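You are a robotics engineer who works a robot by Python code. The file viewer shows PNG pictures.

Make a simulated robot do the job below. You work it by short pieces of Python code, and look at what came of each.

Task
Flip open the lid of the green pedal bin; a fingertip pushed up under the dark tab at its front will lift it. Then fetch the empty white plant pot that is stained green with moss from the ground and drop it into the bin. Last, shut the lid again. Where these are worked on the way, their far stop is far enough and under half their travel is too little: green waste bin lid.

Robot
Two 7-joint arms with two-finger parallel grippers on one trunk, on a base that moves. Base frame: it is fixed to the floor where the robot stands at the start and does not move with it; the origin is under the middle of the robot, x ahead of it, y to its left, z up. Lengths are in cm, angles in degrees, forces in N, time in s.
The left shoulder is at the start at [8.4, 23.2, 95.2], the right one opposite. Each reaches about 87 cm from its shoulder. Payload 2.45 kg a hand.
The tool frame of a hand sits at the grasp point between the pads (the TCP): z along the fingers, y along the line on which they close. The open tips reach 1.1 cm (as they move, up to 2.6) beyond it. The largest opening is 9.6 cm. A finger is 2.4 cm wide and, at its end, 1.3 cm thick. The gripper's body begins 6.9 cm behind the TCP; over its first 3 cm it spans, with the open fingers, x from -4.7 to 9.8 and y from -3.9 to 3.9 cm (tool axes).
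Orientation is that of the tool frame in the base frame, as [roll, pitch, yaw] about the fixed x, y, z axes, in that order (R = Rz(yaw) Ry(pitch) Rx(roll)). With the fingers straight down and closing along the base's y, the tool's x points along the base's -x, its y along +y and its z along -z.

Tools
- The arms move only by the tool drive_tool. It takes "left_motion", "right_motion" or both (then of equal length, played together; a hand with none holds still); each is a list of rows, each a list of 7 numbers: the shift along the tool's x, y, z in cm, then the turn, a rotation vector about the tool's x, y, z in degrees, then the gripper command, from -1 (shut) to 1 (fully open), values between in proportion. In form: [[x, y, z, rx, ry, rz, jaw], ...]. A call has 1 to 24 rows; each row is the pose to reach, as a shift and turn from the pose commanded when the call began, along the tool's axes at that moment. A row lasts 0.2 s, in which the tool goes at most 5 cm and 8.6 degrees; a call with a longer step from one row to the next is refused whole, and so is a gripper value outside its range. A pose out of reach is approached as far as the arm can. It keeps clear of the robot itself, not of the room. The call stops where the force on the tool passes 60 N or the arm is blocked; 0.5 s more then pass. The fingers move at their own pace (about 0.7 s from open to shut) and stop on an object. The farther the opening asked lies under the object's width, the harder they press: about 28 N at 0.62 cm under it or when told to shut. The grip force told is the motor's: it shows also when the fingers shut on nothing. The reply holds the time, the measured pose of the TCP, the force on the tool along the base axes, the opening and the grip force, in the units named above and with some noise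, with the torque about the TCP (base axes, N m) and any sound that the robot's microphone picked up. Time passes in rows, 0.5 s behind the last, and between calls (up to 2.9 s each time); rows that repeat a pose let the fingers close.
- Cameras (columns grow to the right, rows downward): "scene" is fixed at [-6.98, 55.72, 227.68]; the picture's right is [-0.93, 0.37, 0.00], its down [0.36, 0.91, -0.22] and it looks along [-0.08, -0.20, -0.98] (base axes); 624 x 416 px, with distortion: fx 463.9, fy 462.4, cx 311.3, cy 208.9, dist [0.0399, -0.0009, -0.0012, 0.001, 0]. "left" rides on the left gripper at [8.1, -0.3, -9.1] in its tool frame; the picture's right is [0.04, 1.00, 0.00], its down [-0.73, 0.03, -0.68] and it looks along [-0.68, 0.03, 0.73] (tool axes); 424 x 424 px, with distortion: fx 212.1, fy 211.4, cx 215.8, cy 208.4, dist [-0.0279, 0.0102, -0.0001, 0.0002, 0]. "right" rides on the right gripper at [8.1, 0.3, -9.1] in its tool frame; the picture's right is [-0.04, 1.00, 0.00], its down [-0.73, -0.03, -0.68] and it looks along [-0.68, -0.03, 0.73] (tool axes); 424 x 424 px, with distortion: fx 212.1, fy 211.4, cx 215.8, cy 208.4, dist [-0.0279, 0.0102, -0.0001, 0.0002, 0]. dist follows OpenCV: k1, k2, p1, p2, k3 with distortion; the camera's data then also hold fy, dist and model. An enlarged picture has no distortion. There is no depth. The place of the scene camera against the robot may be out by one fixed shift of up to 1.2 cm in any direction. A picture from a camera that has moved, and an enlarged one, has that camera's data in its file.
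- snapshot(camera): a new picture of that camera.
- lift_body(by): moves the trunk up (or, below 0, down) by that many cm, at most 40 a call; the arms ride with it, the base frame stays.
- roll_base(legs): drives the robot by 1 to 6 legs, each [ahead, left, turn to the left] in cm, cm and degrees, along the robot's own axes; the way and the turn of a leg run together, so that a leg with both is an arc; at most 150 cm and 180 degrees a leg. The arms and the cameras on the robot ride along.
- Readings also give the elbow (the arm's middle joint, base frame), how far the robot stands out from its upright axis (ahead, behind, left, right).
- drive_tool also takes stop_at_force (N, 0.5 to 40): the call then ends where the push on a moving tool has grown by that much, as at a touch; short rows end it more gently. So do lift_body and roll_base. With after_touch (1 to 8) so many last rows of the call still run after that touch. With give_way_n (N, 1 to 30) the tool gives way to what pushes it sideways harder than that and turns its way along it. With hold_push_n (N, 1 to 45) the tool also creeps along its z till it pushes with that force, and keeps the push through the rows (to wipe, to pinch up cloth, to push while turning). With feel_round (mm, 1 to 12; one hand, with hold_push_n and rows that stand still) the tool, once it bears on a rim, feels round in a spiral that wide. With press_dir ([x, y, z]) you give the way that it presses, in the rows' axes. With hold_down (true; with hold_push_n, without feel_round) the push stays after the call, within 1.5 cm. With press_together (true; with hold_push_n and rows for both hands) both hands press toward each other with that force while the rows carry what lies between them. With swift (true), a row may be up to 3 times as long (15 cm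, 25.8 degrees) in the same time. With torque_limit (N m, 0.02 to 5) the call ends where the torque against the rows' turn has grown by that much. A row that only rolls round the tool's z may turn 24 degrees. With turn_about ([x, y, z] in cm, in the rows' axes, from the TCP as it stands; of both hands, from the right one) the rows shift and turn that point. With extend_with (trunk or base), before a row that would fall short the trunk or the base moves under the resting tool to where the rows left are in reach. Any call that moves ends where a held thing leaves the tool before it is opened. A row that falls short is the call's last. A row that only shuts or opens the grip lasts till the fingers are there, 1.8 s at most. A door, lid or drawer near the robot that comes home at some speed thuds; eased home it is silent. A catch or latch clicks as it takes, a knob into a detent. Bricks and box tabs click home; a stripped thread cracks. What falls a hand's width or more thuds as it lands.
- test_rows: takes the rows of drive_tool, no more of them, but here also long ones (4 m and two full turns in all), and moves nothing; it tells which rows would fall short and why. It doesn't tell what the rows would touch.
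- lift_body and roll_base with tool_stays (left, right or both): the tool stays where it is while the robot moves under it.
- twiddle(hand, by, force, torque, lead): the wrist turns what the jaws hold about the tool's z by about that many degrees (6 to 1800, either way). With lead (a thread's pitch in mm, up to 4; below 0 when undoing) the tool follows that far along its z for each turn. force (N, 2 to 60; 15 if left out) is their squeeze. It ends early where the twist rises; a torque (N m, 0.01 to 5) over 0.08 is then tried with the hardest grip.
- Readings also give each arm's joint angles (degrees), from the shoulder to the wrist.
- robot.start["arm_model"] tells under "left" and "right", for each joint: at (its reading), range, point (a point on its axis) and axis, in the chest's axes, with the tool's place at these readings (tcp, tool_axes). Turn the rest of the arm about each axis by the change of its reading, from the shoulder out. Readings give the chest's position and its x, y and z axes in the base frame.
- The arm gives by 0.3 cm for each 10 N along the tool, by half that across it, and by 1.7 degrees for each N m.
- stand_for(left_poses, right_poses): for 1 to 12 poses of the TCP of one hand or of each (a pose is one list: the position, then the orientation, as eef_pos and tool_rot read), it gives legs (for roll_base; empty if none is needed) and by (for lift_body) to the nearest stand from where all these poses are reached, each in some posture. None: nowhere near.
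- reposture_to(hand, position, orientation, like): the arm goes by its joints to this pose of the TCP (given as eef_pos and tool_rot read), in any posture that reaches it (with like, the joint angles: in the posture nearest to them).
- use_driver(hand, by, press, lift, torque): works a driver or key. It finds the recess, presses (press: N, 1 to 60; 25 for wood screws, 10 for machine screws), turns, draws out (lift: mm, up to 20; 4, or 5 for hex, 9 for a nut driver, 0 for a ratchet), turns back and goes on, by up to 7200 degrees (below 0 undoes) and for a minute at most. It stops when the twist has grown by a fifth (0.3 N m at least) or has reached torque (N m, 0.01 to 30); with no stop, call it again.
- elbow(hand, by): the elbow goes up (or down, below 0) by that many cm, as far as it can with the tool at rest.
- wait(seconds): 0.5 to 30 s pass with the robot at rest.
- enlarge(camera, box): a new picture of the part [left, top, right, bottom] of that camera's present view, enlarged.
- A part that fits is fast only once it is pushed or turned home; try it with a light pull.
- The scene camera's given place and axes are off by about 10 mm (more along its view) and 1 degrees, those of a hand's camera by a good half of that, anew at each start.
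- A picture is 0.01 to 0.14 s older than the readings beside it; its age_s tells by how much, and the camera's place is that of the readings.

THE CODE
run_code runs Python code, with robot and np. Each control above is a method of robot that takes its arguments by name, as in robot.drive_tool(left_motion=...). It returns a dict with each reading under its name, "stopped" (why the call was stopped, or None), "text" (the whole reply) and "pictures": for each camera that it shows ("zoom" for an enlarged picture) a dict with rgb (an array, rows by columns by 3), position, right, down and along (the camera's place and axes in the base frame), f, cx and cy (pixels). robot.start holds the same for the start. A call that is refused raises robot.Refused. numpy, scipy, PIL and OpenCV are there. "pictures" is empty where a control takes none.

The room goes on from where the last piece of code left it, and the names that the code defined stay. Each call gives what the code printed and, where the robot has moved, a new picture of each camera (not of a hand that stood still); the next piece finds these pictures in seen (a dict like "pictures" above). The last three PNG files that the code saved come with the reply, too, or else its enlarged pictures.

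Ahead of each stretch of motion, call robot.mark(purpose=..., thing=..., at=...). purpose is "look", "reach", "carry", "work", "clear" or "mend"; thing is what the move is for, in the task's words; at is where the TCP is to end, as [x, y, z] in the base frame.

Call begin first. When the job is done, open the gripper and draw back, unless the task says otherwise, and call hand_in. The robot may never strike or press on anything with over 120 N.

Request:
begin()

```text
The code runs in /workdir/runs/start0.
time: 0.0
left_eef_pos: [47.71, 34.1, 76.51]
left_tool_rot: [-179.9, -0.1, -180.0]
left_ft_force: [-0.1, -0.1, -0.4]
left_torque: [-0.02, 0.01, 0.0]
left_finger_gap: 9.59
left_grip_force: 0.0
left_joint angles: [66.9, 59.1, -33.6, 115.5, 78.9, -115.2, 43.8]
left_elbow: [24.18, 51.42, 84.64]
right_eef_pos: [48.31, -10.03, 74.84]
right_tool_rot: [-179.9, 0.0, 179.9]
right_ft_force: [0.4, -0.1, -1.1]
right_torque: [0.0, 0.01, 0.0]
right_finger_gap: 9.62
right_grip_force: 0.1
right_joint angles: [82.3, 28.3, -57.9, 113.2, 74.7, -115.4, 74.9]
right_elbow: [37.29, -37.4, 82.86]
trunk travel left (down, up): [-12.5, 44.2]
robot x, y, heading: [-0.12, -0.13, -0.1]
stands out: [53.2, 30.0, 60.1, 44.6]
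chest position: [7.07, 0.07, 95.66]
chest axes: [[0.9487, -0.0005, -0.3162], [0.0, 1.0, -0.0015], [0.3162, 0.0014, 0.9487]]
at 0 s; pictures: scene, right, left
```

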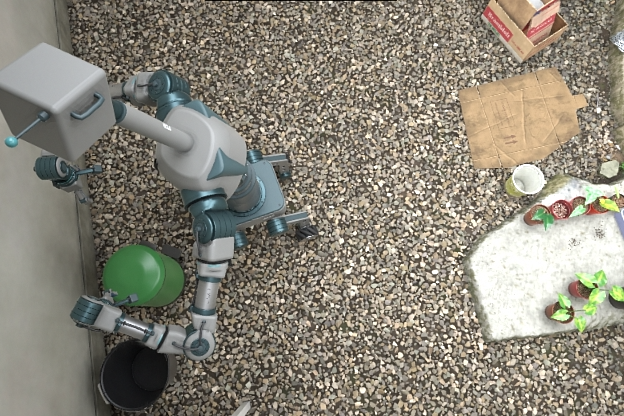

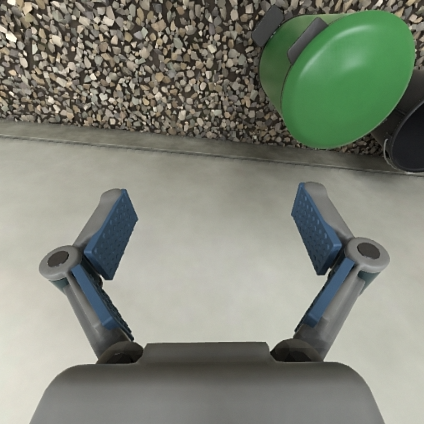

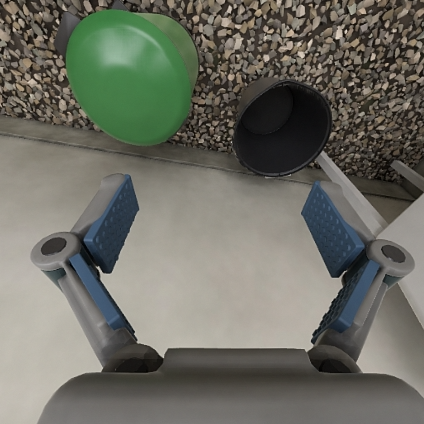

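```python
import json
from PIL import Image
S=robot.start
print(S.keys())
for k,p in S['pictures'].items():
    print(k,{a:(b if a!='rgb' else b.shape) for a,b in p.items()})
print(S['arm_model'])
def save(p,name,scale=1):
    im=Image.fromarray(np.asarray(p['rgb']).astype(np.uint8))
    if scale!=1: im=im.resize((im.width*scale,im.height*scale),Image.LANCZOS)
    im.save(name)
z1=robot.enlarge(camera='scene',box=[85,215,205,335])['pictures']['zoom']; save(z1,'z1.png')
z2=robot.enlarge(camera='scene',box=[484,130,624,270])['pictures']['zoom']; save(z2,'z2.png')
z3=robot.enlarge(camera='right',box=[240,0,424,184])['pictures']['zoom']; save(z3,'z3.png')
print({a:(b if a!='rgb' else b.shape) for a,b in z1.items()})
```

```text
dict_keys(['stopped', 'text', 'time', 'left_eef_pos', 'left_tool_rot', 'left_ft_force', 'left_torque', 'left_finger_gap', 'left_grip_force', 'left_joint angles', 'left_elbow', 'right_eef_pos', 'right_tool_rot', 'right_ft_force', 'right_torque', 'right_finger_gap', 'right_grip_force', 'right_joint angles', 'right_elbow', 'trunk travel left (down, up)', 'robot x, y, heading', 'stands out', 'chest position', 'chest axes', 'pictures', 'arm_model'])
scene {'position': array([ -6.98,  55.72, 227.68]), 'right': array([-0.9282,  0.3721,  0.    ]), 'down': array([ 0.363 ,  0.9055, -0.2197]), 'along': array([-0.0818, -0.2039, -0.9756]), 'f': 463.9, 'cx': 311.3, 'cy': 208.9, 'fy': 462.4, 'dist': array([ 0.0399, -0.0009, -0.0012,  0.001 ,  0.    ]), 'model': 'radial', 'age_s': 0.053, 'rgb': (416, 624, 3)}
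right {'position': array([40.07, -9.6 , 83.91]), 'right': array([ 4.060e-02,  9.992e-01, -7.000e-04]), 'down': array([ 0.7344, -0.0294,  0.678 ]), 'along': array([ 0.6775, -0.028 , -0.735 ]), 'f': 212.1, 'cx': 215.8, 'cy': 208.4, 'fy': 211.4, 'dist': array([-0.0279,  0.0102, -0.0001,  0.0002,  0.    ]), 'model': 'radial', 'age_s': 0.022, 'rgb': (424, 424, 3)}
left {'position': array([39.69, 33.63, 85.58]), 'right': array([-4.070e-02,  9.992e-01,  8.000e-04]), 'down': array([0.734 , 0.0294, 0.6786]), 'along': array([ 0.6779,  0.0281, -0.7346]), 'f': 212.1, 'cx': 215.8, 'cy': 208.4, 'fy': 211.4, 'dist': array([-0.0279,  0.0102, -0.0001,  0.0002,  0.    ]), 'model': 'radial', 'age_s': 0.015, 'rgb': (424, 424, 3)}
{'left': {'at': [66.91, 59.13, -33.64, 115.52, 78.92, -115.21, 43.78], 'range': [[-66.0, 170.0], [-23.0, 147.0], [-147.0, 147.0], [2.0, 144.0], [-164.0, 164.0], [-115.0, 115.0], [-172.0, 172.0]], 'point': [[1.43, 16.0, 0.01], [1.43, 23.1, 0.02], [6.3, 31.94, -2.01], [19.97, 51.71, -4.98], [27.16, 47.33, 1.44], [37.56, 33.83, 14.61], [39.32, 33.84, 9.4]], 'axis': [[0.0005, -1.0, -0.0014], [0.387, -0.0011, 0.9221], [-0.4727, -0.8588, 0.1974], [0.4447, -0.4259, -0.788], [-0.4829, 0.627, -0.6114], [-0.6549, -0.722, -0.2232], [-0.3203, -0.0023, 0.9473]], 'slides': [False, False, False, False, False, False, False], 'tcp': [44.18, 33.88, -4.96], 'tool_axes': [[-0.9473, 0.0, -0.3203], [-0.0008, 1.0, 0.0021], [0.3203, 0.0023, -0.9473]]}, 'right': {'at': [82.29, 28.3, -57.86, 113.17, 74.73, -115.42, 74.9], 'range': [[-66.0, 170.0], [-23.0, 147.0], [-147.0, 147.0], [2.0, 144.0], [-164.0, 164.0], [-115.0, 115.0], [-172.0, 172.0]], 'point': [[1.45, -16.28, -0.03], [1.45, -23.38, -0.04], [10.44, -28.26, -1.21], [32.84, -37.37, -2.5], [36.71, -28.96, 2.65], [38.54, -10.2, 13.06],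 [40.3, -10.19, 7.86]], 'axis': [[0.0005, -1.0, -0.0014], [-0.1286, 0.0013, -0.9917], [0.8734, -0.4736, -0.1139], [-0.141, -0.4697, 0.8715], [0.085, 0.8713, 0.4833], [0.9144, -0.2609, 0.3096], [0.3211, 0.0014, -0.9471]], 'slides': [False, False, False, False, False, False, False], 'tcp': [45.17, -10.17, -6.5], 'tool_axes': [[-0.9471, 0.0004, -0.3211], [-0.0001, 1.0, 0.0015], [0.3211, 0.0014, -0.9471]]}}
{'position': array([ -6.98,  55.72, 227.68]), 'right': array([-0.9282,  0.3721,  0.    ]), 'down': array([ 0.363 ,  0.9055, -0.2197]), 'along': array([-0.0818, -0.2039, -0.9756]), 'f': 1600.6, 'cx': 882.0, 'cy': -21.3, 'age_s': 0.053, 'rgb': (414, 624, 3)}
at 0 s; pictures: z1.png, z2.png, z3.png
```

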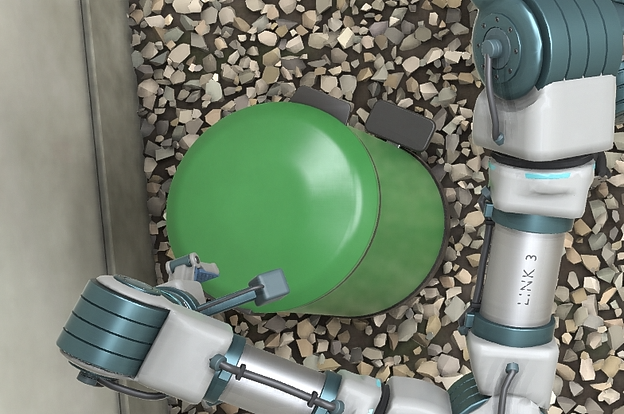

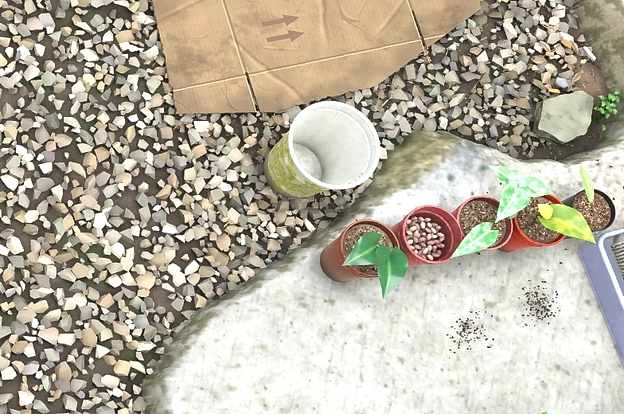

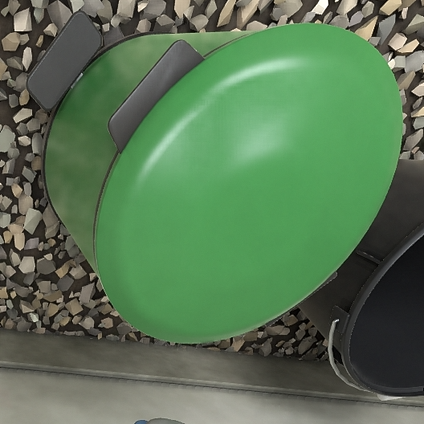

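```python
import cv2
from scipy.spatial.transform import Rotation as Rot
from scipy.optimize import least_squares
def ray(p,u,v):
    fy=p.get('fy',p['f'])
    if 'dist' in p and p['dist'] is not None:
        K=np.array([[p['f'],0,p['cx']],[0,fy,p['cy']],[0,0,1.]])
        x,y=cv2.undistortPoints(np.array([[[u,v]]],float),K,np.array(p['dist'],float))[0,0]
    else:
        x,y=(u-p['cx'])/p['f'],(v-p['cy'])/fy
    d=np.array(p['right'])*x+np.array(p['down'])*y+np.array(p['along'])
    return np.array(p['position'],float),d/np.linalg.norm(d)
def onz(p,u,v,z):
    o,d=ray(p,u,v); return o+d*(z-o[2])/d[2]
def proj(p,X):
    X=np.atleast_2d(X)-np.array(p['position'])
    c=np.stack([X@p['right'],X@p['down'],X@p['along']],1)
    x=c[:,0]/c[:,2]; y=c[:,1]/c[:,2]
    if 'dist' in p and p['dist'] is not None:
        k1,k2,p1,p2,k3=p['dist']; r2=x*x+y*y; f=1+k1*r2+k2*r2*r2+k3*r2**3
        x,y=x*f+2*p1*x*y+p2*(r2+2*x*x), y*f+p1*(r2+2*y*y)+2*p2*x*y
    return np.stack([p['f']*x+p['cx'],p.get('fy',p['f'])*y+p['cy']],1)
def tri(*obs):
    A=np.zeros((3,3));b=np.zeros(3);rs=[]
    for p,u,v in obs:
        o,d=ray(p,u,v);M=np.eye(3)-np.outer(d,d);A+=M;b+=M@o;rs.append((o,M))
    X=np.linalg.solve(A,b)
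    return X.round(2),[round(float(np.linalg.norm(M@(X-o))),2) for o,M in rs]
z4=robot.enlarge(camera='left',box=[40,0,210,170])['pictures']['zoom']; save(z4,'z4.png',2)
save(z3,'z3.png',2)
z5=robot.enlarge(camera='scene',box=[95,235,200,310])['pictures']['zoom']; save(z5,'z5.png',2)
print(tri((z1,299,87),(z3,108,126)),tri((z1,353,103),(z3,181,39)))
print(tri((z1,378,99),(z3,27,88)),tri((z1,436,120),(z3,83,10)))
```

```text
(array([45.95,  2.63, 39.09]), [0.55, 0.55]) (array([40.97,  6.8 , 38.72]), [0.25, 0.25])
(array([4.504e+01, 2.000e-02, 9.630e+00]), [0.25, 0.25]) (array([38.55,  5.73,  9.71]), [0.25, 0.25])
at 0 s; pictures: z4.png, z3.png, z5.png
```

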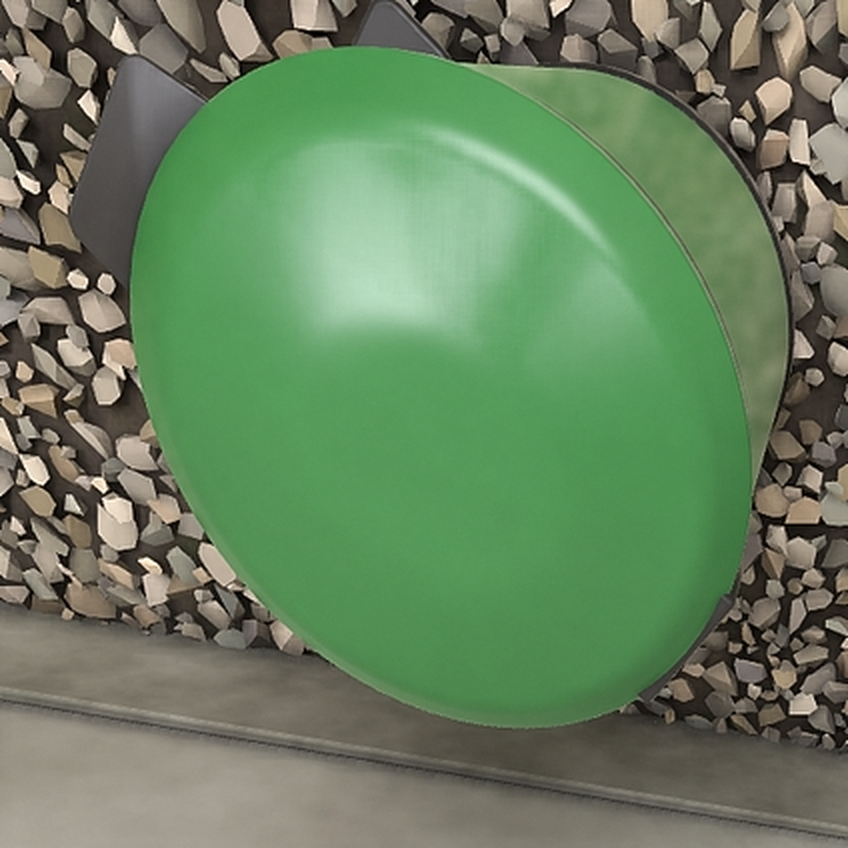

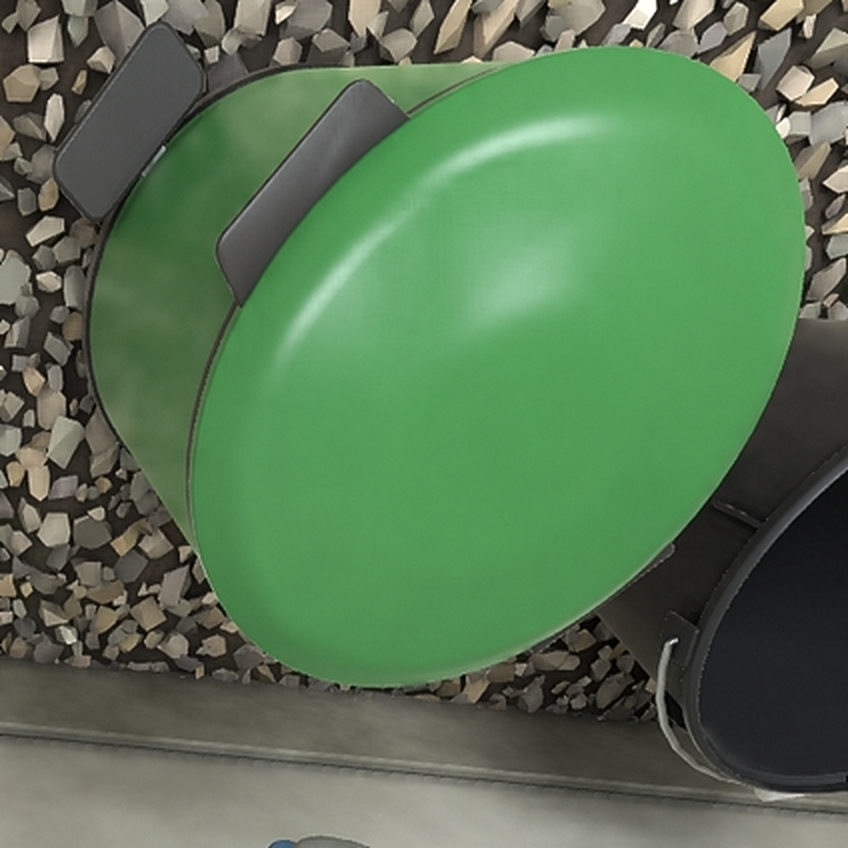

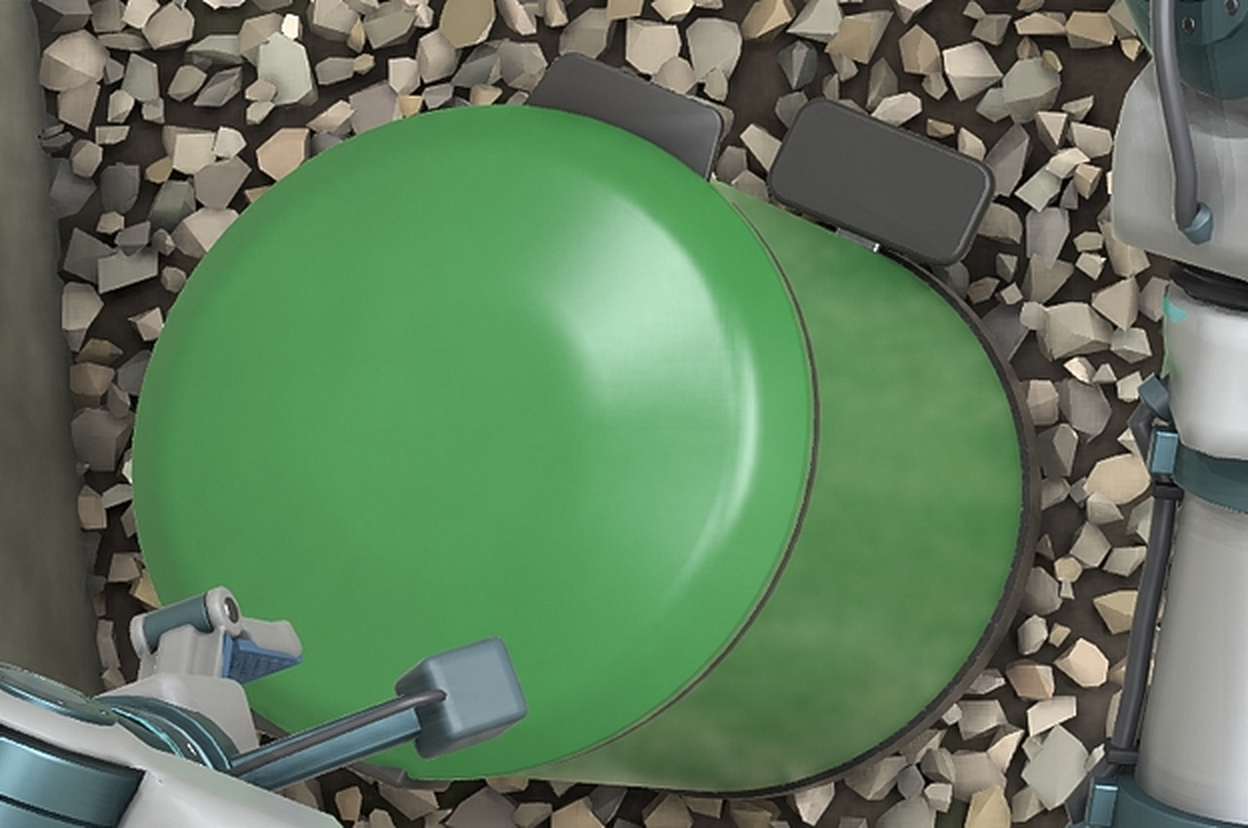

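```python
h=lambda p,u,v:(p,u/2-0.25,v/2-0.25)
print('A',tri(h(z3,214,250),h(z4,68,212),h(z5,572,50)), tri(h(z3,214,250),h(z4,68,212)))
print('B',tri(h(z3,361,75),h(z4,128,51),h(z5,728,110)), tri(h(z3,361,75),h(z4,128,51)))
print('Aroot',tri(h(z3,239,305),h(z4,131,290)))
print('Broot',tri(h(z3,410,117),h(z4,208,101),h(z5,711,178)))
# rim points
rim={'r':(z3,[(239,305),(205,385),(190,470),(195,540),(410,117),(495,72),(600,47),(720,63),(790,150),(805,250),(790,350),(740,455),(675,540),(600,605),(500,662),(390,686),(280,660),(225,610)]),
'l':(z4,[(208,101),(280,60),(365,46),(460,63),(560,115),(650,200),(715,305),(748,420),(750,520),(725,595),(645,690),(520,727),(400,705),(300,643),(210,535),(150,410),(131,290),(150,180)]),
's':(z5,[(527,105),(400,118),(290,170),(190,275),(133,430),(145,555),(711,178),(775,260),(815,385),(790,540),(720,660),(600,745),(470,777)])}
def res(x,keys):
    r=[]
    for k in keys:
        p,pts=rim[k]
        for u,v in pts:
            X=onz(*h(p,u,v),x[2]); r.append(np.hypot(X[0]-x[0],X[1]-x[1])-x[3])
    return np.array(r)
for keys in ['rl','rls','rs','ls']:
    s=least_squares(res,[52,15,39,12],args=(keys,)); print(keys,s.x.round(2),np.abs(s.fun).max().round(2))
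print(res(s.x,'rls').round(1))
for z in (37,39,41):
  print('hinge',z,onz(*h(z4,735,600),z).round(1),onz(*h(z4,652,703),z).round(1),onz(*h(z3,675,552),z).round(1),onz(*h(z5,405,783),z).round(1))
print('hinge',tri(h(z4,735,600),h(z3,675,552),h(z5,405,783)))
# wall
sc=S['pictures']['scene']; L=S['pictures']['left']; R_=S['pictures']['right']
for u,v in[(72,50),(88,200),(92,250),(100,350)]: print('wall',onz(sc,u,v,0).round(1))
for u,v in[(5,137),(100,147),(220,168),(400,198)]: print('wallL',onz(L,u,v,0).round(1),onz(L,u,v,5).round(1))
for u,v in[(5,116),(100,128),(220,152),(400,181)]: print('wallL',onz(L,u,v,0).round(1))
z6=robot.enlarge(camera='scene',box=[490,150,570,210])['pictures']['zoom']; save(z6,'z6.png',2)
z7=robot.enlarge(camera='scene',box=[200,120,350,270])['pictures']['zoom']; save(z7,'z7.png',2)
save(sc,'sc.png',2)
```

```text
A (array([45.51,  2.89, 36.65]), [0.15, 1.36, 1.31]) (array([45.13,  3.24, 35.68]), [0.62, 0.62])
B (array([40.74,  7.27, 37.01]), [0.08, 1.19, 1.22]) (array([40.3 ,  7.65, 35.87]), [0.38, 0.38])
Aroot (array([47.26,  4.61, 35.77]), [0.4, 0.4])
Broot (array([41.99,  9.47, 36.99]), [0.13, 1.27, 1.31])
rl [52.41 16.21 35.93 12.65] 0.52
rls [52.74 15.63 36.88 12.49] 1.94
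rs [52.74 14.78 38.54 12.11] 1.25
ls [53.1  15.36 36.01 12.73] 1.83
[-0.6 -0.8 -0.9 -1.  -0.2 -0.1  0.1  0.6  0.6  0.6  0.8  0.7  0.6  0.3
 -0.1 -0.5 -1.  -1.1  0.4  0.7  0.9  1.2  1.3  1.4  1.3  1.   0.7  0.1
 -0.6 -1.1 -1.2 -1.2 -1.3 -0.9 -0.4  0.1  0.1  0.8  1.3  1.6  1.6  1.3
 -0.8 -1.3 -1.6 -1.8 -1.5 -1.2 -0.7]
hinge 37 [57.4 28.  37. ] [62.6 23.6 37. ] [58.3 27.2 37. ] [60.2 25.7 37. ]
hinge 39 [56.7 28.2 39. ] [61.7 24.  39. ] [57.5 25.6 39. ] [59.5 26.  39. ]
hinge 41 [56.  28.4 41. ] [60.7 24.4 41. ] [56.7 24.  41. ] [58.8 26.3 41. ]
hinge (array([58.45, 26.9 , 37.53]), [1.57, 0.34, 1.82])
wall [  60.6 -121.     0. ]
wall [ 76.2 -37.7  -0. ]
wall [ 81.3 -12.6   0. ]
wall [90.6 34.3  0. ]
wallL [ 80.9 -54.2   0. ] [ 78.5 -49.1   5. ]
wallL [ 84.1 -15.1  -0. ] [ 81.5 -12.2   5. ]
wallL [92.8 37.8  0. ] [89.7 37.6  5. ]
wallL [107.2 134.8   0. ] [103.2 128.9   5. ]
wallL [ 72.  -48.7   0. ]
wallL [ 75.6 -12.3   0. ]
wallL [84.6 37.4  0. ]
wallL [ 96.4 127.8   0. ]
at 0 s; pictures: z6.png, z7.png, sc.png
```

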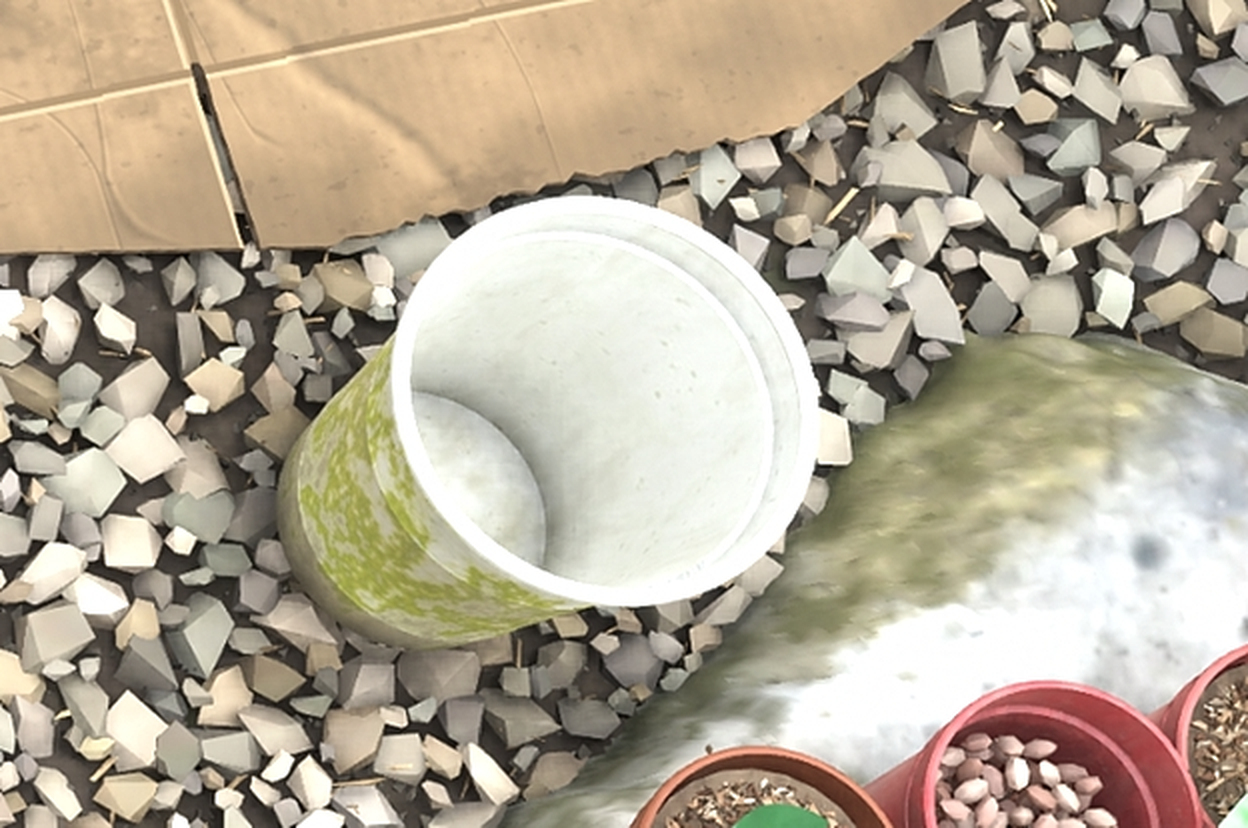

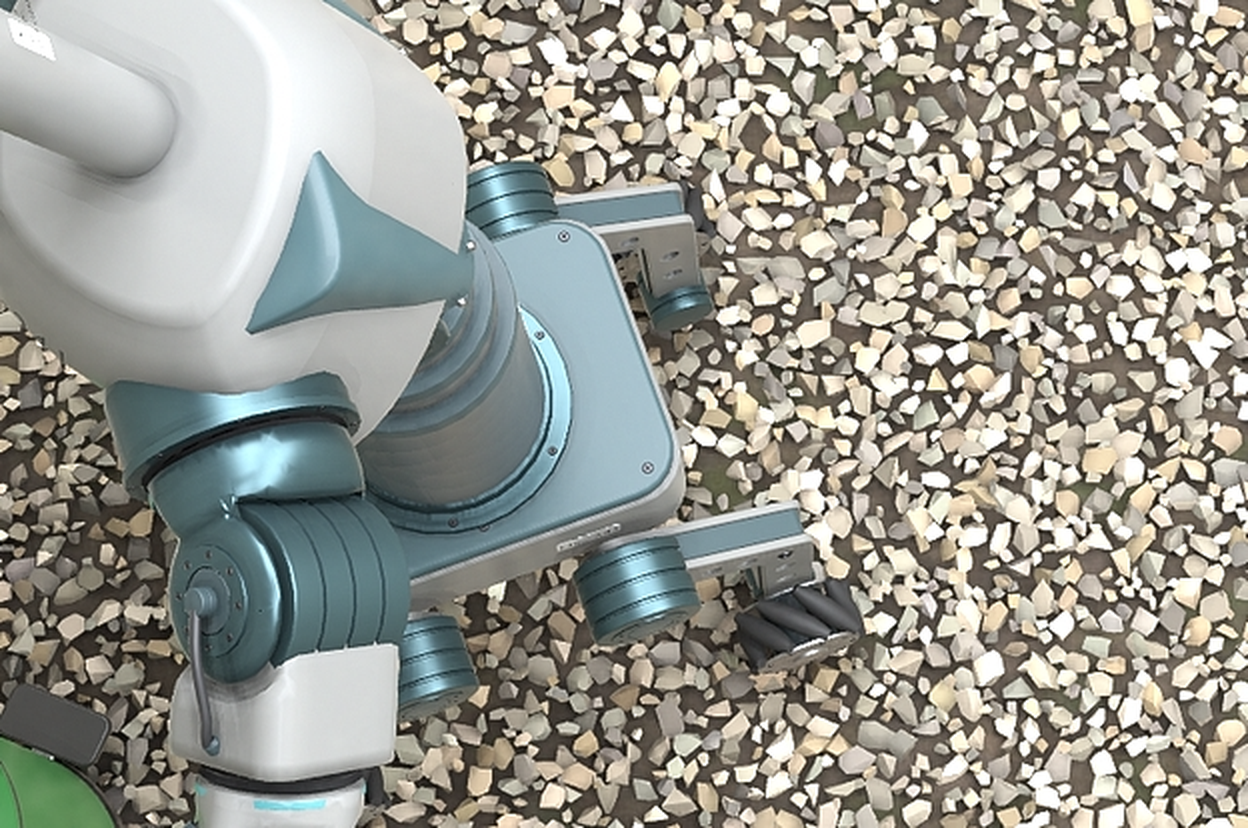

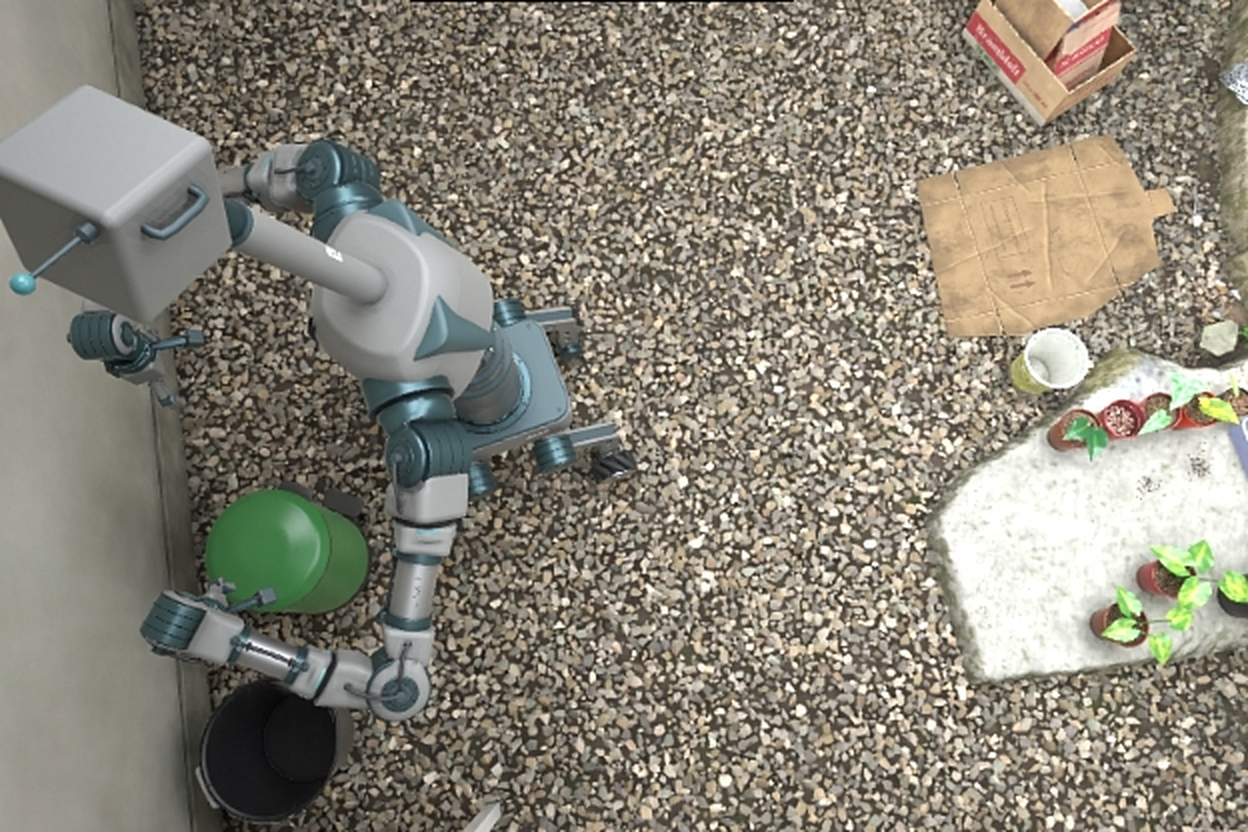

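```python
top=[(590,196),(700,228),(790,320),(819,410),(790,525),(710,590),(620,607),(500,570),(420,480),(392,370),(420,275),(490,218)]
bot=[(279,490),(290,555),(330,610),(400,645),(290,452)]
def circ(p,pts,z):
    X=np.array([onz(*h(p,u,v),z) for u,v in pts])
    s=least_squares(lambda x:np.hypot(X[:,0]-x[0],X[:,1]-x[1])-x[2],[X[:,0].mean(),X[:,1].mean(),5]); return s.x.round(2),np.abs(s.fun).max().round(2)
for z in (10,12,14,16,18): print(z,circ(z6,top,z))
print('bot',circ(z6,bot,0)); print('inner bottom',circ(z6,[(412,392),(460,402),(510,440),(540,490),(546,540),(543,568)],0.5))
for name,pts,z in [('card',[(918,182),(948,336),(1030,330),(1160,270),(1110,136)],0),('slab',[(930,530),(960,475),(1040,415),(1115,350),(975,683)],0),('slab8',[(930,530),(960,475),(1040,415),(1115,350),(975,683)],8),('redpot',[(1078,430),(1122,420)],15),('box',[(1045,122),(965,40)],0),('wheel',[(612,466)],5),('bucket',[(300,740)],0),('white',[(490,812)],0)]:
    print(name,[onz(*h(sc,u,v),z).round(0)[:2].tolist() for u,v in pts])
def RM(rpy): return Rot.from_euler('xyz',rpy,degrees=True).as_matrix()
def RPY(R): return Rot.from_matrix(R).as_euler('xyz',degrees=True)
C=np.array([52.4,16.2,35.9]); T0=np.array([42.72,5.45,35.8])
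n=T0-C; n[2]=0; print(np.linalg.norm(n)); n/=np.linalg.norm(n); print(n, np.degrees(np.arctan2(n[1],n[0])))
up=np.array([0,0,1.]); ax=np.cross(n,up); print(ax)
help(robot.test_rows); help(robot.stand_for)
```

```text
10 (array([-128.07,   35.46,    7.53]), np.float64(0.12))
12 (array([-126.95,   35.64,    7.46]), np.float64(0.11))
14 (array([-125.84,   35.83,    7.39]), np.float64(0.11))
16 (array([-124.73,   36.02,    7.32]), np.float64(0.11))
18 (array([-123.62,   36.2 ,    7.25]), np.float64(0.11))
bot (array([-125.18,   35.86,    5.07]), np.float64(0.02))
inner bottom (array([-124.69,   36.  ,    4.91]), np.float64(0.06))
card [[-122.0, -22.0], [-111.0, 19.0], [-131.0, 25.0], [-169.0, 23.0], [-175.0, -15.0]]
slab [[-85.0, 62.0], [-98.0, 52.0], [-123.0, 46.0], [-148.0, 38.0], [-79.0, 98.0]]
slab8 [[-82.0, 62.0], [-95.0, 53.0], [-119.0, 46.0], [-143.0, 39.0], [-76.0, 97.0]]
redpot [[-122.0, 53.0], [-132.0, 55.0]]
box [[-161.0, -25.0], [-152.0, -56.0]]
wheel [[-19.0, 19.0]]
bucket [[72.0, 51.0]]
white [[37.0, 83.0]]
14.46599115166327
[-0.66915567 -0.74312226  0.        ] -132.00193240596272
[-0.74312226  0.66915567  0.        ]
Help on function call in module __main__:

call(**given)

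Help on function call in module __main__:

call(**given)
at 0 s; pictures: none, as the robot has not moved
```

```python
from scipy.spatial.transform import Slerp
last=S
def cur(hand,r=None):
    r=r or last
    return np.array(r[hand+'_eef_pos'],float),RM(r[hand+'_tool_rot'])
def rows_from(p0,R0,poses):
    out=[]
    for p,R,g in poses:
        out.append([float(v) for v in list(R0.T@(np.array(p)-p0))+list(Rot.from_matrix(R0.T@R).as_rotvec(degrees=True))+[g]])
    return out
def Rh(phi,n_=None):
    n_=n if n_ is None else n_
    c,s=np.cos(np.radians(phi)),np.sin(np.radians(phi))
    z=-n_*c-up*s; y=up*c-n_*s
    return np.stack([np.cross(y,z),y,z],1)
H=C-13.2*n
def rad(th): return n*np.cos(np.radians(th))+up*np.sin(np.radians(th))
def nor(th): return up*np.cos(np.radians(th))-n*np.sin(np.radians(th))
p0,R0=cur('right')
for phi0 in (0,15,30):
    poses=[(T0+7*n+up*(1+0.1*phi0),Rh(phi0),0),(T0+1*n+up*1,Rh(phi0),0)]
    for th in range(10,111,10):
        ph=phi0+(100-phi0)*th/110
        poses.append((H+28.6*rad(th)+1*nor(th),Rh(ph),0))
    r=robot.test_rows(right_motion=rows_from(p0,R0,poses)); print(phi0,r['text'])
    r=robot.stand_for(right_poses=[list(map(float,list(p)+list(RPY(R)))) for p,R,g in poses[:12]]); print(r['text'])
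print(r.keys())
```

```text
0 right hand would fall short: row 11, 12, 13 (row 11: joint 2 at its end (1 is at the shoulder); short by 4.3 cm and 8.0 degrees; no clear posture reaches the last pose from here; it does with the base 21.2 cm ahead and 21.2 to the left; with extend_with the robot looks for a place from which the rows are in reach)
legs: [[0.0, 22.5, 0.0]]
by: -10.0
15 right hand would fall short: row 11, 12, 13 (row 11: joint 2 at its end (1 is at the shoulder); short by 4.8 cm and 8.0 degrees; no clear posture reaches the last pose from here; it does with the base 21.2 cm ahead and 21.2 to the left; with extend_with the robot looks for a place from which the rows are in reach)
legs: [[7.5, 15.0, 0.0], [0.0, 0.0, 15.0]]
by: 0.0
30 right hand would fall short: row 10, 11, 12, 13 (row 10: joint 2 at its end (1 is at the shoulder); short by 1.1 cm and 1.0 degrees; no clear posture reaches the last pose from here; it does with the base 21.2 cm ahead and 21.2 to the left; with extend_with the robot looks for a place from which the rows are in reach)
legs: [[15.0, 15.0, 0.0]]
by: 0.0
dict_keys(['stopped', 'text', 'legs', 'by', 'pictures'])
at 0 s; pictures: scene
```

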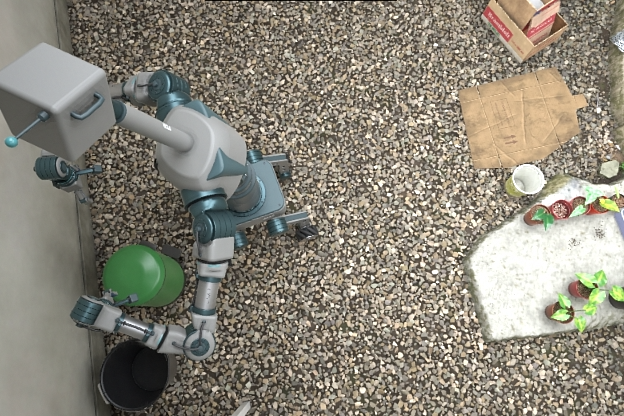

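```python
AM=S['arm_model']
def fk(hand,q,full=False):
    m=AM[hand]; R=np.eye(3); t=np.zeros(3); pts=[];axs=[]
    for i in range(7):
        a=np.array(m['axis'][i],float); a/=np.linalg.norm(a); pt=np.array(m['point'][i],float)
        pts.append(R@pt+t); axs.append(R@a)
        Ri=Rot.from_rotvec(a*np.radians(q[i]-m['at'][i])).as_matrix()
        t=t+R@(pt-Ri@pt); R=R@Ri
    p=R@np.array(m['tcp'])+t; Rt=R@np.array(m['tool_axes']).T
    return (p,Rt,np.array(pts),np.array(axs)) if full else (p,Rt)
def chest(r):
    return np.array(r['chest position'],float),np.array(r['chest axes'],float).T
cp,cR=chest(S)
for hand in('left','right'):
    p,Rt,pts,_=fk(hand,AM[hand]['at'],True); print(cp+cR@p,RPY(cR@Rt),(cp+pts@cR.T).round(1))
def ik(hand,p,R,q0,cp,cR,marg=3,iters=60):
    rg=np.array(AM[hand]['range']); lo,hi=rg[:,0]+marg,rg[:,1]-marg
    pc=cR.T@(p-cp); Rc=cR.T@R; q=np.clip(np.array(q0,float),lo,hi)
    for it in range(iters):
        pp,RR,pts,axs=fk(hand,q,True)
        e=np.r_[pc-pp,20*Rot.from_matrix(Rc@RR.T).as_rotvec()]
        if np.linalg.norm(e)<0.02: break
        J=np.vstack([np.cross(axs,pp-pts).T,20*axs.T])
        free=np.ones(7,bool)
        for _ in range(3):
            Jf=J*free; dq=np.degrees(Jf.T@np.linalg.solve(Jf@Jf.T+1.0*np.eye(6),e))
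            bad=((q<=lo+1e-6)&(dq<0))|((q>=hi-1e-6)&(dq>0))
            if not (bad&free).any(): break
            free&=~bad
        dq*=min(1,15/max(1e-9,np.abs(dq).max())); q=np.clip(q+dq,lo,hi)
    return q,np.linalg.norm(e)
def arc(phi0,phi1,yaw=0):
    Y=Rot.from_euler('y',yaw,degrees=True).as_matrix()
    poses=[(T0+7*n+up*(1+0.1*phi0),Rh(phi0)@Y,0),(T0+1*n+up*1,Rh(phi0)@Y,0)]
    for th in range(10,111,10):
        poses.append((H+28.6*rad(th)+1*nor(th),Rh(phi0+(phi1-phi0)*th/110)@Y,0))
    return poses
for hand in('left','right'):
  p0,R0=cur(hand)
  for phi0,phi1 in ((10,100),(25,100),(25,80),(10,70)):
    for yaw in (0,-20):
        poses=arc(phi0,phi1,yaw)
        r=robot.test_rows(**{hand+'_motion':rows_from(p0,R0,poses)}); print(hand,phi0,phi1,yaw,poses[1][1][:,2].round(2),r['text'][:260])
```

```text
[47.415214 33.920966 76.933912] [ 179.9553386     0.24822985 -179.99809545] [[ 8.4 16.1 95.2]
 [ 8.4 23.2 95.2]
 [12.4 32.  91.7]
 [24.4 51.8 84.5]
 [33.3 47.4 88.4]
 [47.3 33.9 97.6]
 [47.3 33.9 92.1]]
[ 47.867479 -10.131685  75.225951] [-179.99628635    0.29533569  179.97699037] [[  8.4 -16.2  95.2]
 [  8.4 -23.3  95.2]
 [ 16.6 -28.2  91.3]
 [ 37.4 -37.3  83. ]
 [ 42.7 -28.9  86.6]
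 [ 47.8 -10.1  95.9]
 [ 47.8 -10.1  90.4]]
left 10 100 0 [ 0.66  0.73 -0.17] left hand would fall short: row 1, 2 (row 1: the arm would meet the robot's body; short by 3.3 cm and 6.0 degrees; another posture of the arm reaches the last pose; with extend_with the robot looks for a place from which the rows are in reach)
left 10 100 -20 [ 0.87  0.46 -0.16] every row is in reach
left 25 100 0 [ 0.61  0.67 -0.42] every row is in reach
left 25 100 -20 [ 0.82  0.4  -0.4 ] every row is in reach
left 25 80 0 [ 0.61  0.67 -0.42] every row is in reach
left 25 80 -20 [ 0.82  0.4  -0.4 ] every row is in reach
left 10 70 0 [ 0.66  0.73 -0.17] left hand would fall short: row 1, 2 (row 1: the arm would meet the robot's body; short by 3.3 cm and 6.0 degrees; another posture of the arm reaches the last pose; with extend_with the robot looks for a place from which the rows are in reach)
left 10 70 -20 [ 0.87  0.46 -0.16] every row is in reach
right 10 100 0 [ 0.66  0.73 -0.17] right hand would fall short: row 11, 12, 13 (row 11: joint 2 at its end (1 is at the shoulder); short by 4.8 cm and 8.0 degrees; no clear posture reaches the last pose from here; it does with the base 21.2 cm ahead and 21.2 to the left; with extend_with the ro
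right 10 100 -20 [ 0.87  0.46 -0.16] right hand would fall short: row 1, 9, 10, 11, 12, 13 (row 1: the arm would meet the robot's body; short by 0.6 cm and 1.0 degrees; no clear posture reaches the last pose from here; it does with the base 21.2 cm ahead and 21.2 to the left; with extend_with the
right 25 100 0 [ 0.61  0.67 -0.42] right hand would fall short: row 10, 11, 12, 13 (row 10: joint 2 at its end (1 is at the shoulder); short by 0.8 cm and 1.0 degrees; no clear posture reaches the last pose from here; it does with the base 21.2 cm ahead and 21.2 to the left; with extend_with th
right 25 100 -20 [ 0.82  0.4  -0.4 ] right hand would fall short: row 2, 10, 11, 12, 13 (row 2: joint 7 at its end (1 is at the shoulder); short by 2.2 cm and 0.0 degrees; no clear posture reaches the last pose from here; it does with the base 21.2 cm ahead and 21.2 to the left; with extend_with 
right 25 80 0 [ 0.61  0.67 -0.42] right hand would fall short: row 11, 12, 13 (row 11: joint 2 at its end (1 is at the shoulder); short by 2.2 cm and 2.0 degrees; no clear posture reaches the last pose from here; it does with the base 14.1 cm ahead and 14.1 to the left; with extend_with the ro
right 25 80 -20 [ 0.82  0.4  -0.4 ] right hand would fall short: row 2, 11, 12, 13 (row 2: joint 7 at its end (1 is at the shoulder); short by 2.2 cm and 0.0 degrees; no clear posture reaches the last pose from here; it does with the base 14.1 cm ahead and 14.1 to the left; with extend_with the 
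right 10 70 0 [ 0.66  0.73 -0.17] right hand would fall short: row 12, 13 (row 12: joint 2 at its end (1 is at the shoulder); short by 4.3 cm and 5.0 degrees; no clear posture reaches the last pose from here; it does with the base 14.1 cm ahead and 14.1 to the left; with extend_with the robot 
right 10 70 -20 [ 0.87  0.46 -0.16] right hand would fall short: row 1, 10, 11, 12, 13 (row 1: the arm would meet the robot's body; short by 0.6 cm and 1.0 degrees; no clear posture reaches the last pose from here; it does with the base 14.1 cm ahead and 14.1 to the left; with extend_with the ro
at 0 s; pictures: scene
```

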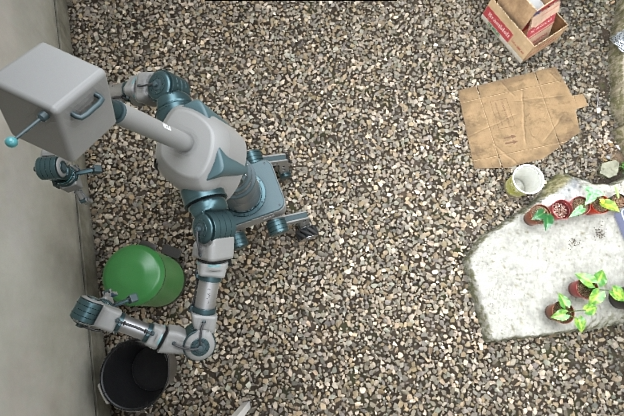

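```python
def reach(g): return 2.6-1.5*(g/9.6)**2
def jaw(g): return float(np.clip(g/9.6*2-1,-1,1))
def tcp_for(F,R,g,side=-1): return F-R@np.array([0,side*g/2,reach(g)])
def ease(N,a=0.25):
    t=(np.arange(N)+0.5)/N; v=np.minimum(1,np.minimum(t,1-t)/a+0.15); s=np.cumsum(v); return s/s[-1]
def bez(P,N,a=0.25):
    P=np.array(P,float); t=np.linspace(0,1,400)[:,None]; Q=[np.tile(p,(400,1)) for p in P]
    while len(Q)>1: Q=[(1-t)*Q[i]+t*Q[i+1] for i in range(len(Q)-1)]
    Q=Q[0]; L=np.r_[0,np.cumsum(np.linalg.norm(np.diff(Q,axis=0),axis=1))]
    s=ease(N,a); return np.stack([np.interp(s*L[-1],L,Q[:,k]) for k in range(3)],1),s
def path(P,Ra,Rb,ga,gb,N,rend=1.0,a=0.25):
    X,s=bez(P,N,a); sl=Slerp([0,1],Rot.from_matrix([Ra,Rb]))
    return [(X[i],sl(min(1,s[i]/rend)).as_matrix(),float(ga+(gb-ga)*min(1,s[i]/rend))) for i in range(N)]
def steps(p0,R0,poses):
    d=[];r=[]
    for p,R,g in poses:
        d.append(np.linalg.norm(p-p0)); r.append(np.degrees(Rot.from_matrix(R0.T@R).magnitude())); p0,R0=p,R
    return round(max(d),2),round(max(r),2)
def brief(r,hands=('left',)):
    print('t',r['time'],'stopped',r['stopped'])
    for hd in hands:
        print(hd,r[hd+'_eef_pos'],r[hd+'_tool_rot'],'F',r[hd+'_ft_force'],'M',r[hd+'_torque'],'gap',r[hd+'_finger_gap'],r[hd+'_grip_force'],'q',r[hd+'_joint angles'],'elb',r[hd+'_elbow'])
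    print('base',r['robot x, y, heading'],'chest',r['chest position'],'trunk',r['trunk travel left (down, up)'])
    for l in r['text'].split('\n'):
        if not any(l.startswith(k) for k in ('time','left_','right_','trunk travel','robot x','stands out','chest ')): print('  >',l)
cmd={}
def go(hand,poses,test=False,**kw):
    global last
    p0,R0=cmd.get(hand) or cur(hand)
    rows=rows_from(p0,R0,poses)
    if test:
        print(steps(p0,R0,poses),robot.test_rows(**{hand+'_motion':rows})['text']); return
    r=robot.drive_tool(**{hand+'_motion':rows},**kw); last=r
    cmd[hand]=None
    brief(r,(hand,)); return r
p0,R0=cur('left')
Rpre=Rh(20); Fpre=T0+3.0*n-1.0*up
Ppre=tcp_for(Fpre,Rpre,9.6); print(Ppre)
app=path([p0,Ppre+n*2+up*22,Ppre],R0,Rpre,1,1,20)
go('left',app,test=True)
q=np.array(S['left_joint angles'])
for p,R,g in app[1::2]:
    q,e=ik('left',p,R,q,cp,cR); F=p+R@np.array([0,-4.8,1.1]); print(p.round(1),'tip r,z',np.hypot(*(F-C)[:2]).round(1),F[2].round(1),q.round(0),round(e,2))
```

```text
[41.11940293  3.67247742 39.68674674]
(np.float64(3.14), np.float64(4.9)) every row is in reach
[47.2 32.2 75.6] tip r,z 12.4 74.3 [  71.   60.  -43.  118.   78. -112.   47.] 0.0
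[46.2 28.1 73.5] tip r,z 9.8 71.6 [  76.   56.  -54.  124.   72. -112.   53.] 0.0
[44.9 22.8 70.4] tip r,z 8.3 67.9 [  85.   48.  -74.  128.   65. -112.   64.] 0.0
[43.7 17.7 66.8] tip r,z 9.6 63.7 [  93.   36.  -92.  126.   60. -112.   74.] 0.0
[42.7 13.1 62.7] tip r,z 12.3 59.1 [  96.   22. -107.  120.   57. -112.   82.] 0.0
[41.8  9.  58. ] tip r,z 15.0 53.9 [  94.    8. -117.  110.   56. -112.   86.] 0.0
[41.2  5.9 52.6] tip r,z 17.1 48.1 [  88.   -4. -126.   96.   53. -112.   85.] 0.0
[40.9  4.1 46.6] tip r,z 18.0 41.8 [  79.  -14. -135.   78.   49. -110.   80.] 0.0
[41.   3.6 41.9] tip r,z 17.8 37.0 [  70.  -19. -143.   61.   45. -107.   74.] 0.0
[41.1  3.7 39.7] tip r,z 17.5 34.8 [  64.  -20. -144.   52.   39. -106.   70.] 0.23
at 0 s; pictures: scene
```

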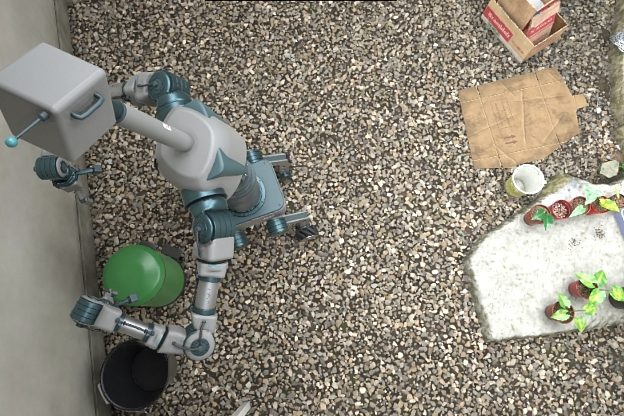

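```python
Y=Rot.from_euler('y',-10,degrees=True).as_matrix()
Rpre=Rh(20)@Y; Fpre=T0+2.8*n-1.0*up
Ppre=tcp_for(Fpre,Rpre,9.6); print(Ppre)
app=path([p0,Ppre+n*2+up*22,Ppre],R0,Rpre,1,1,18)
chk=app[1::2]+[(tcp_for(T0-1.4*n-1.0*up,Rpre,9.6),Rpre,1)]+[(tcp_for(H+26.3*rad(th),Rh(20+80*th/110)@Y,6),Rh(20+80*th/110)@Y,0) for th in range(10,111,10)]
t=robot.test_rows(left_motion=rows_from(p0,R0,chk))['text']; print(t, steps(p0,R0,app))
if 'every row' in t:
    robot.mark(purpose='reach',thing='dark tab of the green pedal bin lid',at=Ppre.round(1).tolist())
    r=go('left',app)
    a1=robot.snapshot(camera='left')['pictures']['left']; save(a1,'a1.png',2)
```

```text
[41.12179624  3.96058903 39.68103108]
every row is in reach (np.float64(3.48), np.float64(5.69))
t 4.7 stopped None
left [41.32, 4.21, 39.81] [109.7, 3.3, 128.4] F [0.3, -0.2, -0.3] M [0.0, -0.01, 0.01] gap 9.59 0.0 q [63.2, -12.7, -137.7, 62.2, 21.1, -109.4, 68.5] elb [30.06, 13.75, 70.13]
base [-0.12, -0.13, -0.1] chest [7.14, -0.02, 95.73] trunk [-12.5, 44.2]
  > left joints allow a turn about the tool's z of: [240.0, -140.0]
at 5 s; pictures: scene, left, a1.png
```

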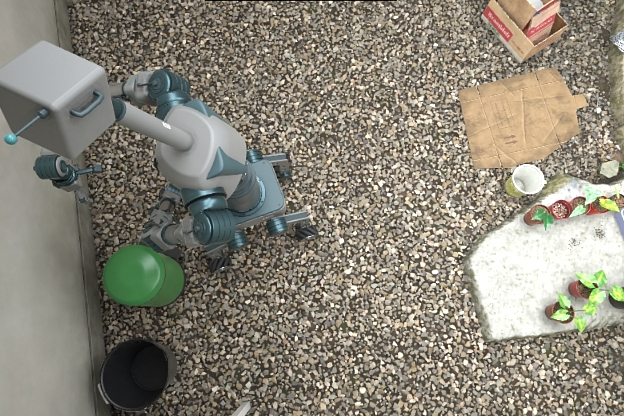

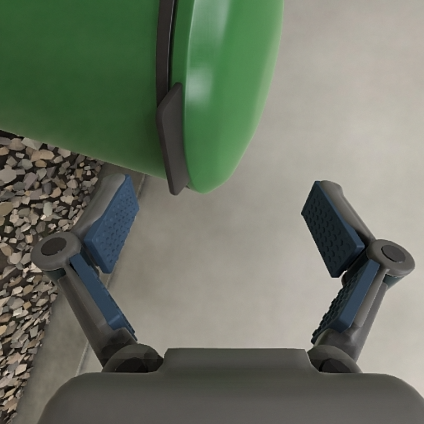

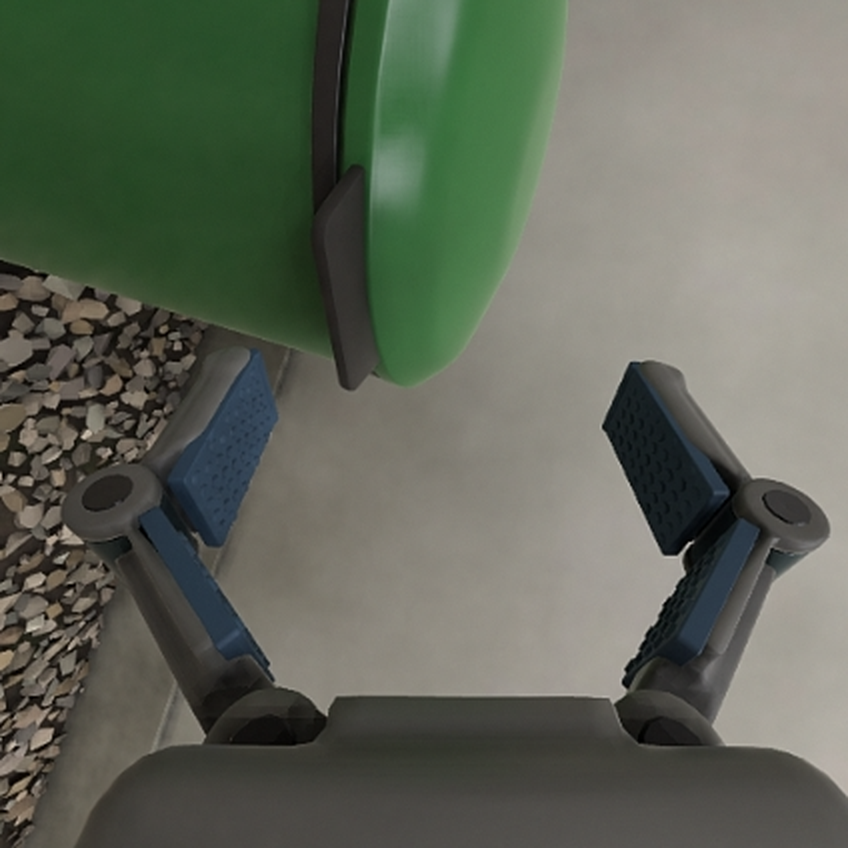

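```python
a2=robot.enlarge(camera='left',box=[100,60,260,220])['pictures']['zoom']; save(a2,'a2.png',2)
print('B',tri(h(a1,316,222),h(z3,361,75),h(z4,128,51)),tri(h(a1,316,222),h(z4,128,51)),tri(h(a1,316,222),h(z3,361,75)))
print('A',tri(h(a1,349,390),h(z3,214,250),h(z4,68,212)),tri(h(a1,349,390),h(z4,68,212)),tri(h(a1,349,390),h(z3,214,250)))
print('Broot',tri(h(a1,363,168),h(z3,410,117),h(z4,208,101)))
p,R=cur('left')
for x in(-1.2,1.2):
  for y in (-4.8,4.8):
    X=p+R@np.array([x,y,1.1]); print(x,y,X.round(2),(proj(a1,X)*2+.5).round(0))
print(a1['position'])
```

```text
B (array([40.21,  7.85, 35.56]), [0.43, 0.48, 0.44]) (array([39.78,  7.9 , 35.79]), [0.29, 0.29]) (array([40.68,  8.2 , 34.97]), [0.22, 0.22])
A (array([45.13,  3.37, 35.6 ]), [0.22, 0.63, 0.63]) (array([44.47,  3.56, 35.89]), [0.11, 0.11]) (array([45.82,  3.44, 35.24]), [0.07, 0.07])
Broot (array([41.45, 10.07, 35.72]), [0.37, 0.52, 0.38])
-1.2 -4.8 [41.78  2.69 35.  ] [[286. 409.]]
-1.2 4.8 [44.    5.11 44.02] [[577. 419.]]
1.2 -4.8 [40.29  4.57 34.86] [[270. 347.]]
1.2 4.8 [42.51  6.98 43.88] [[599. 359.]]
[29.26  5.23 42.1 ]
at 5 s; pictures: a2.png
```

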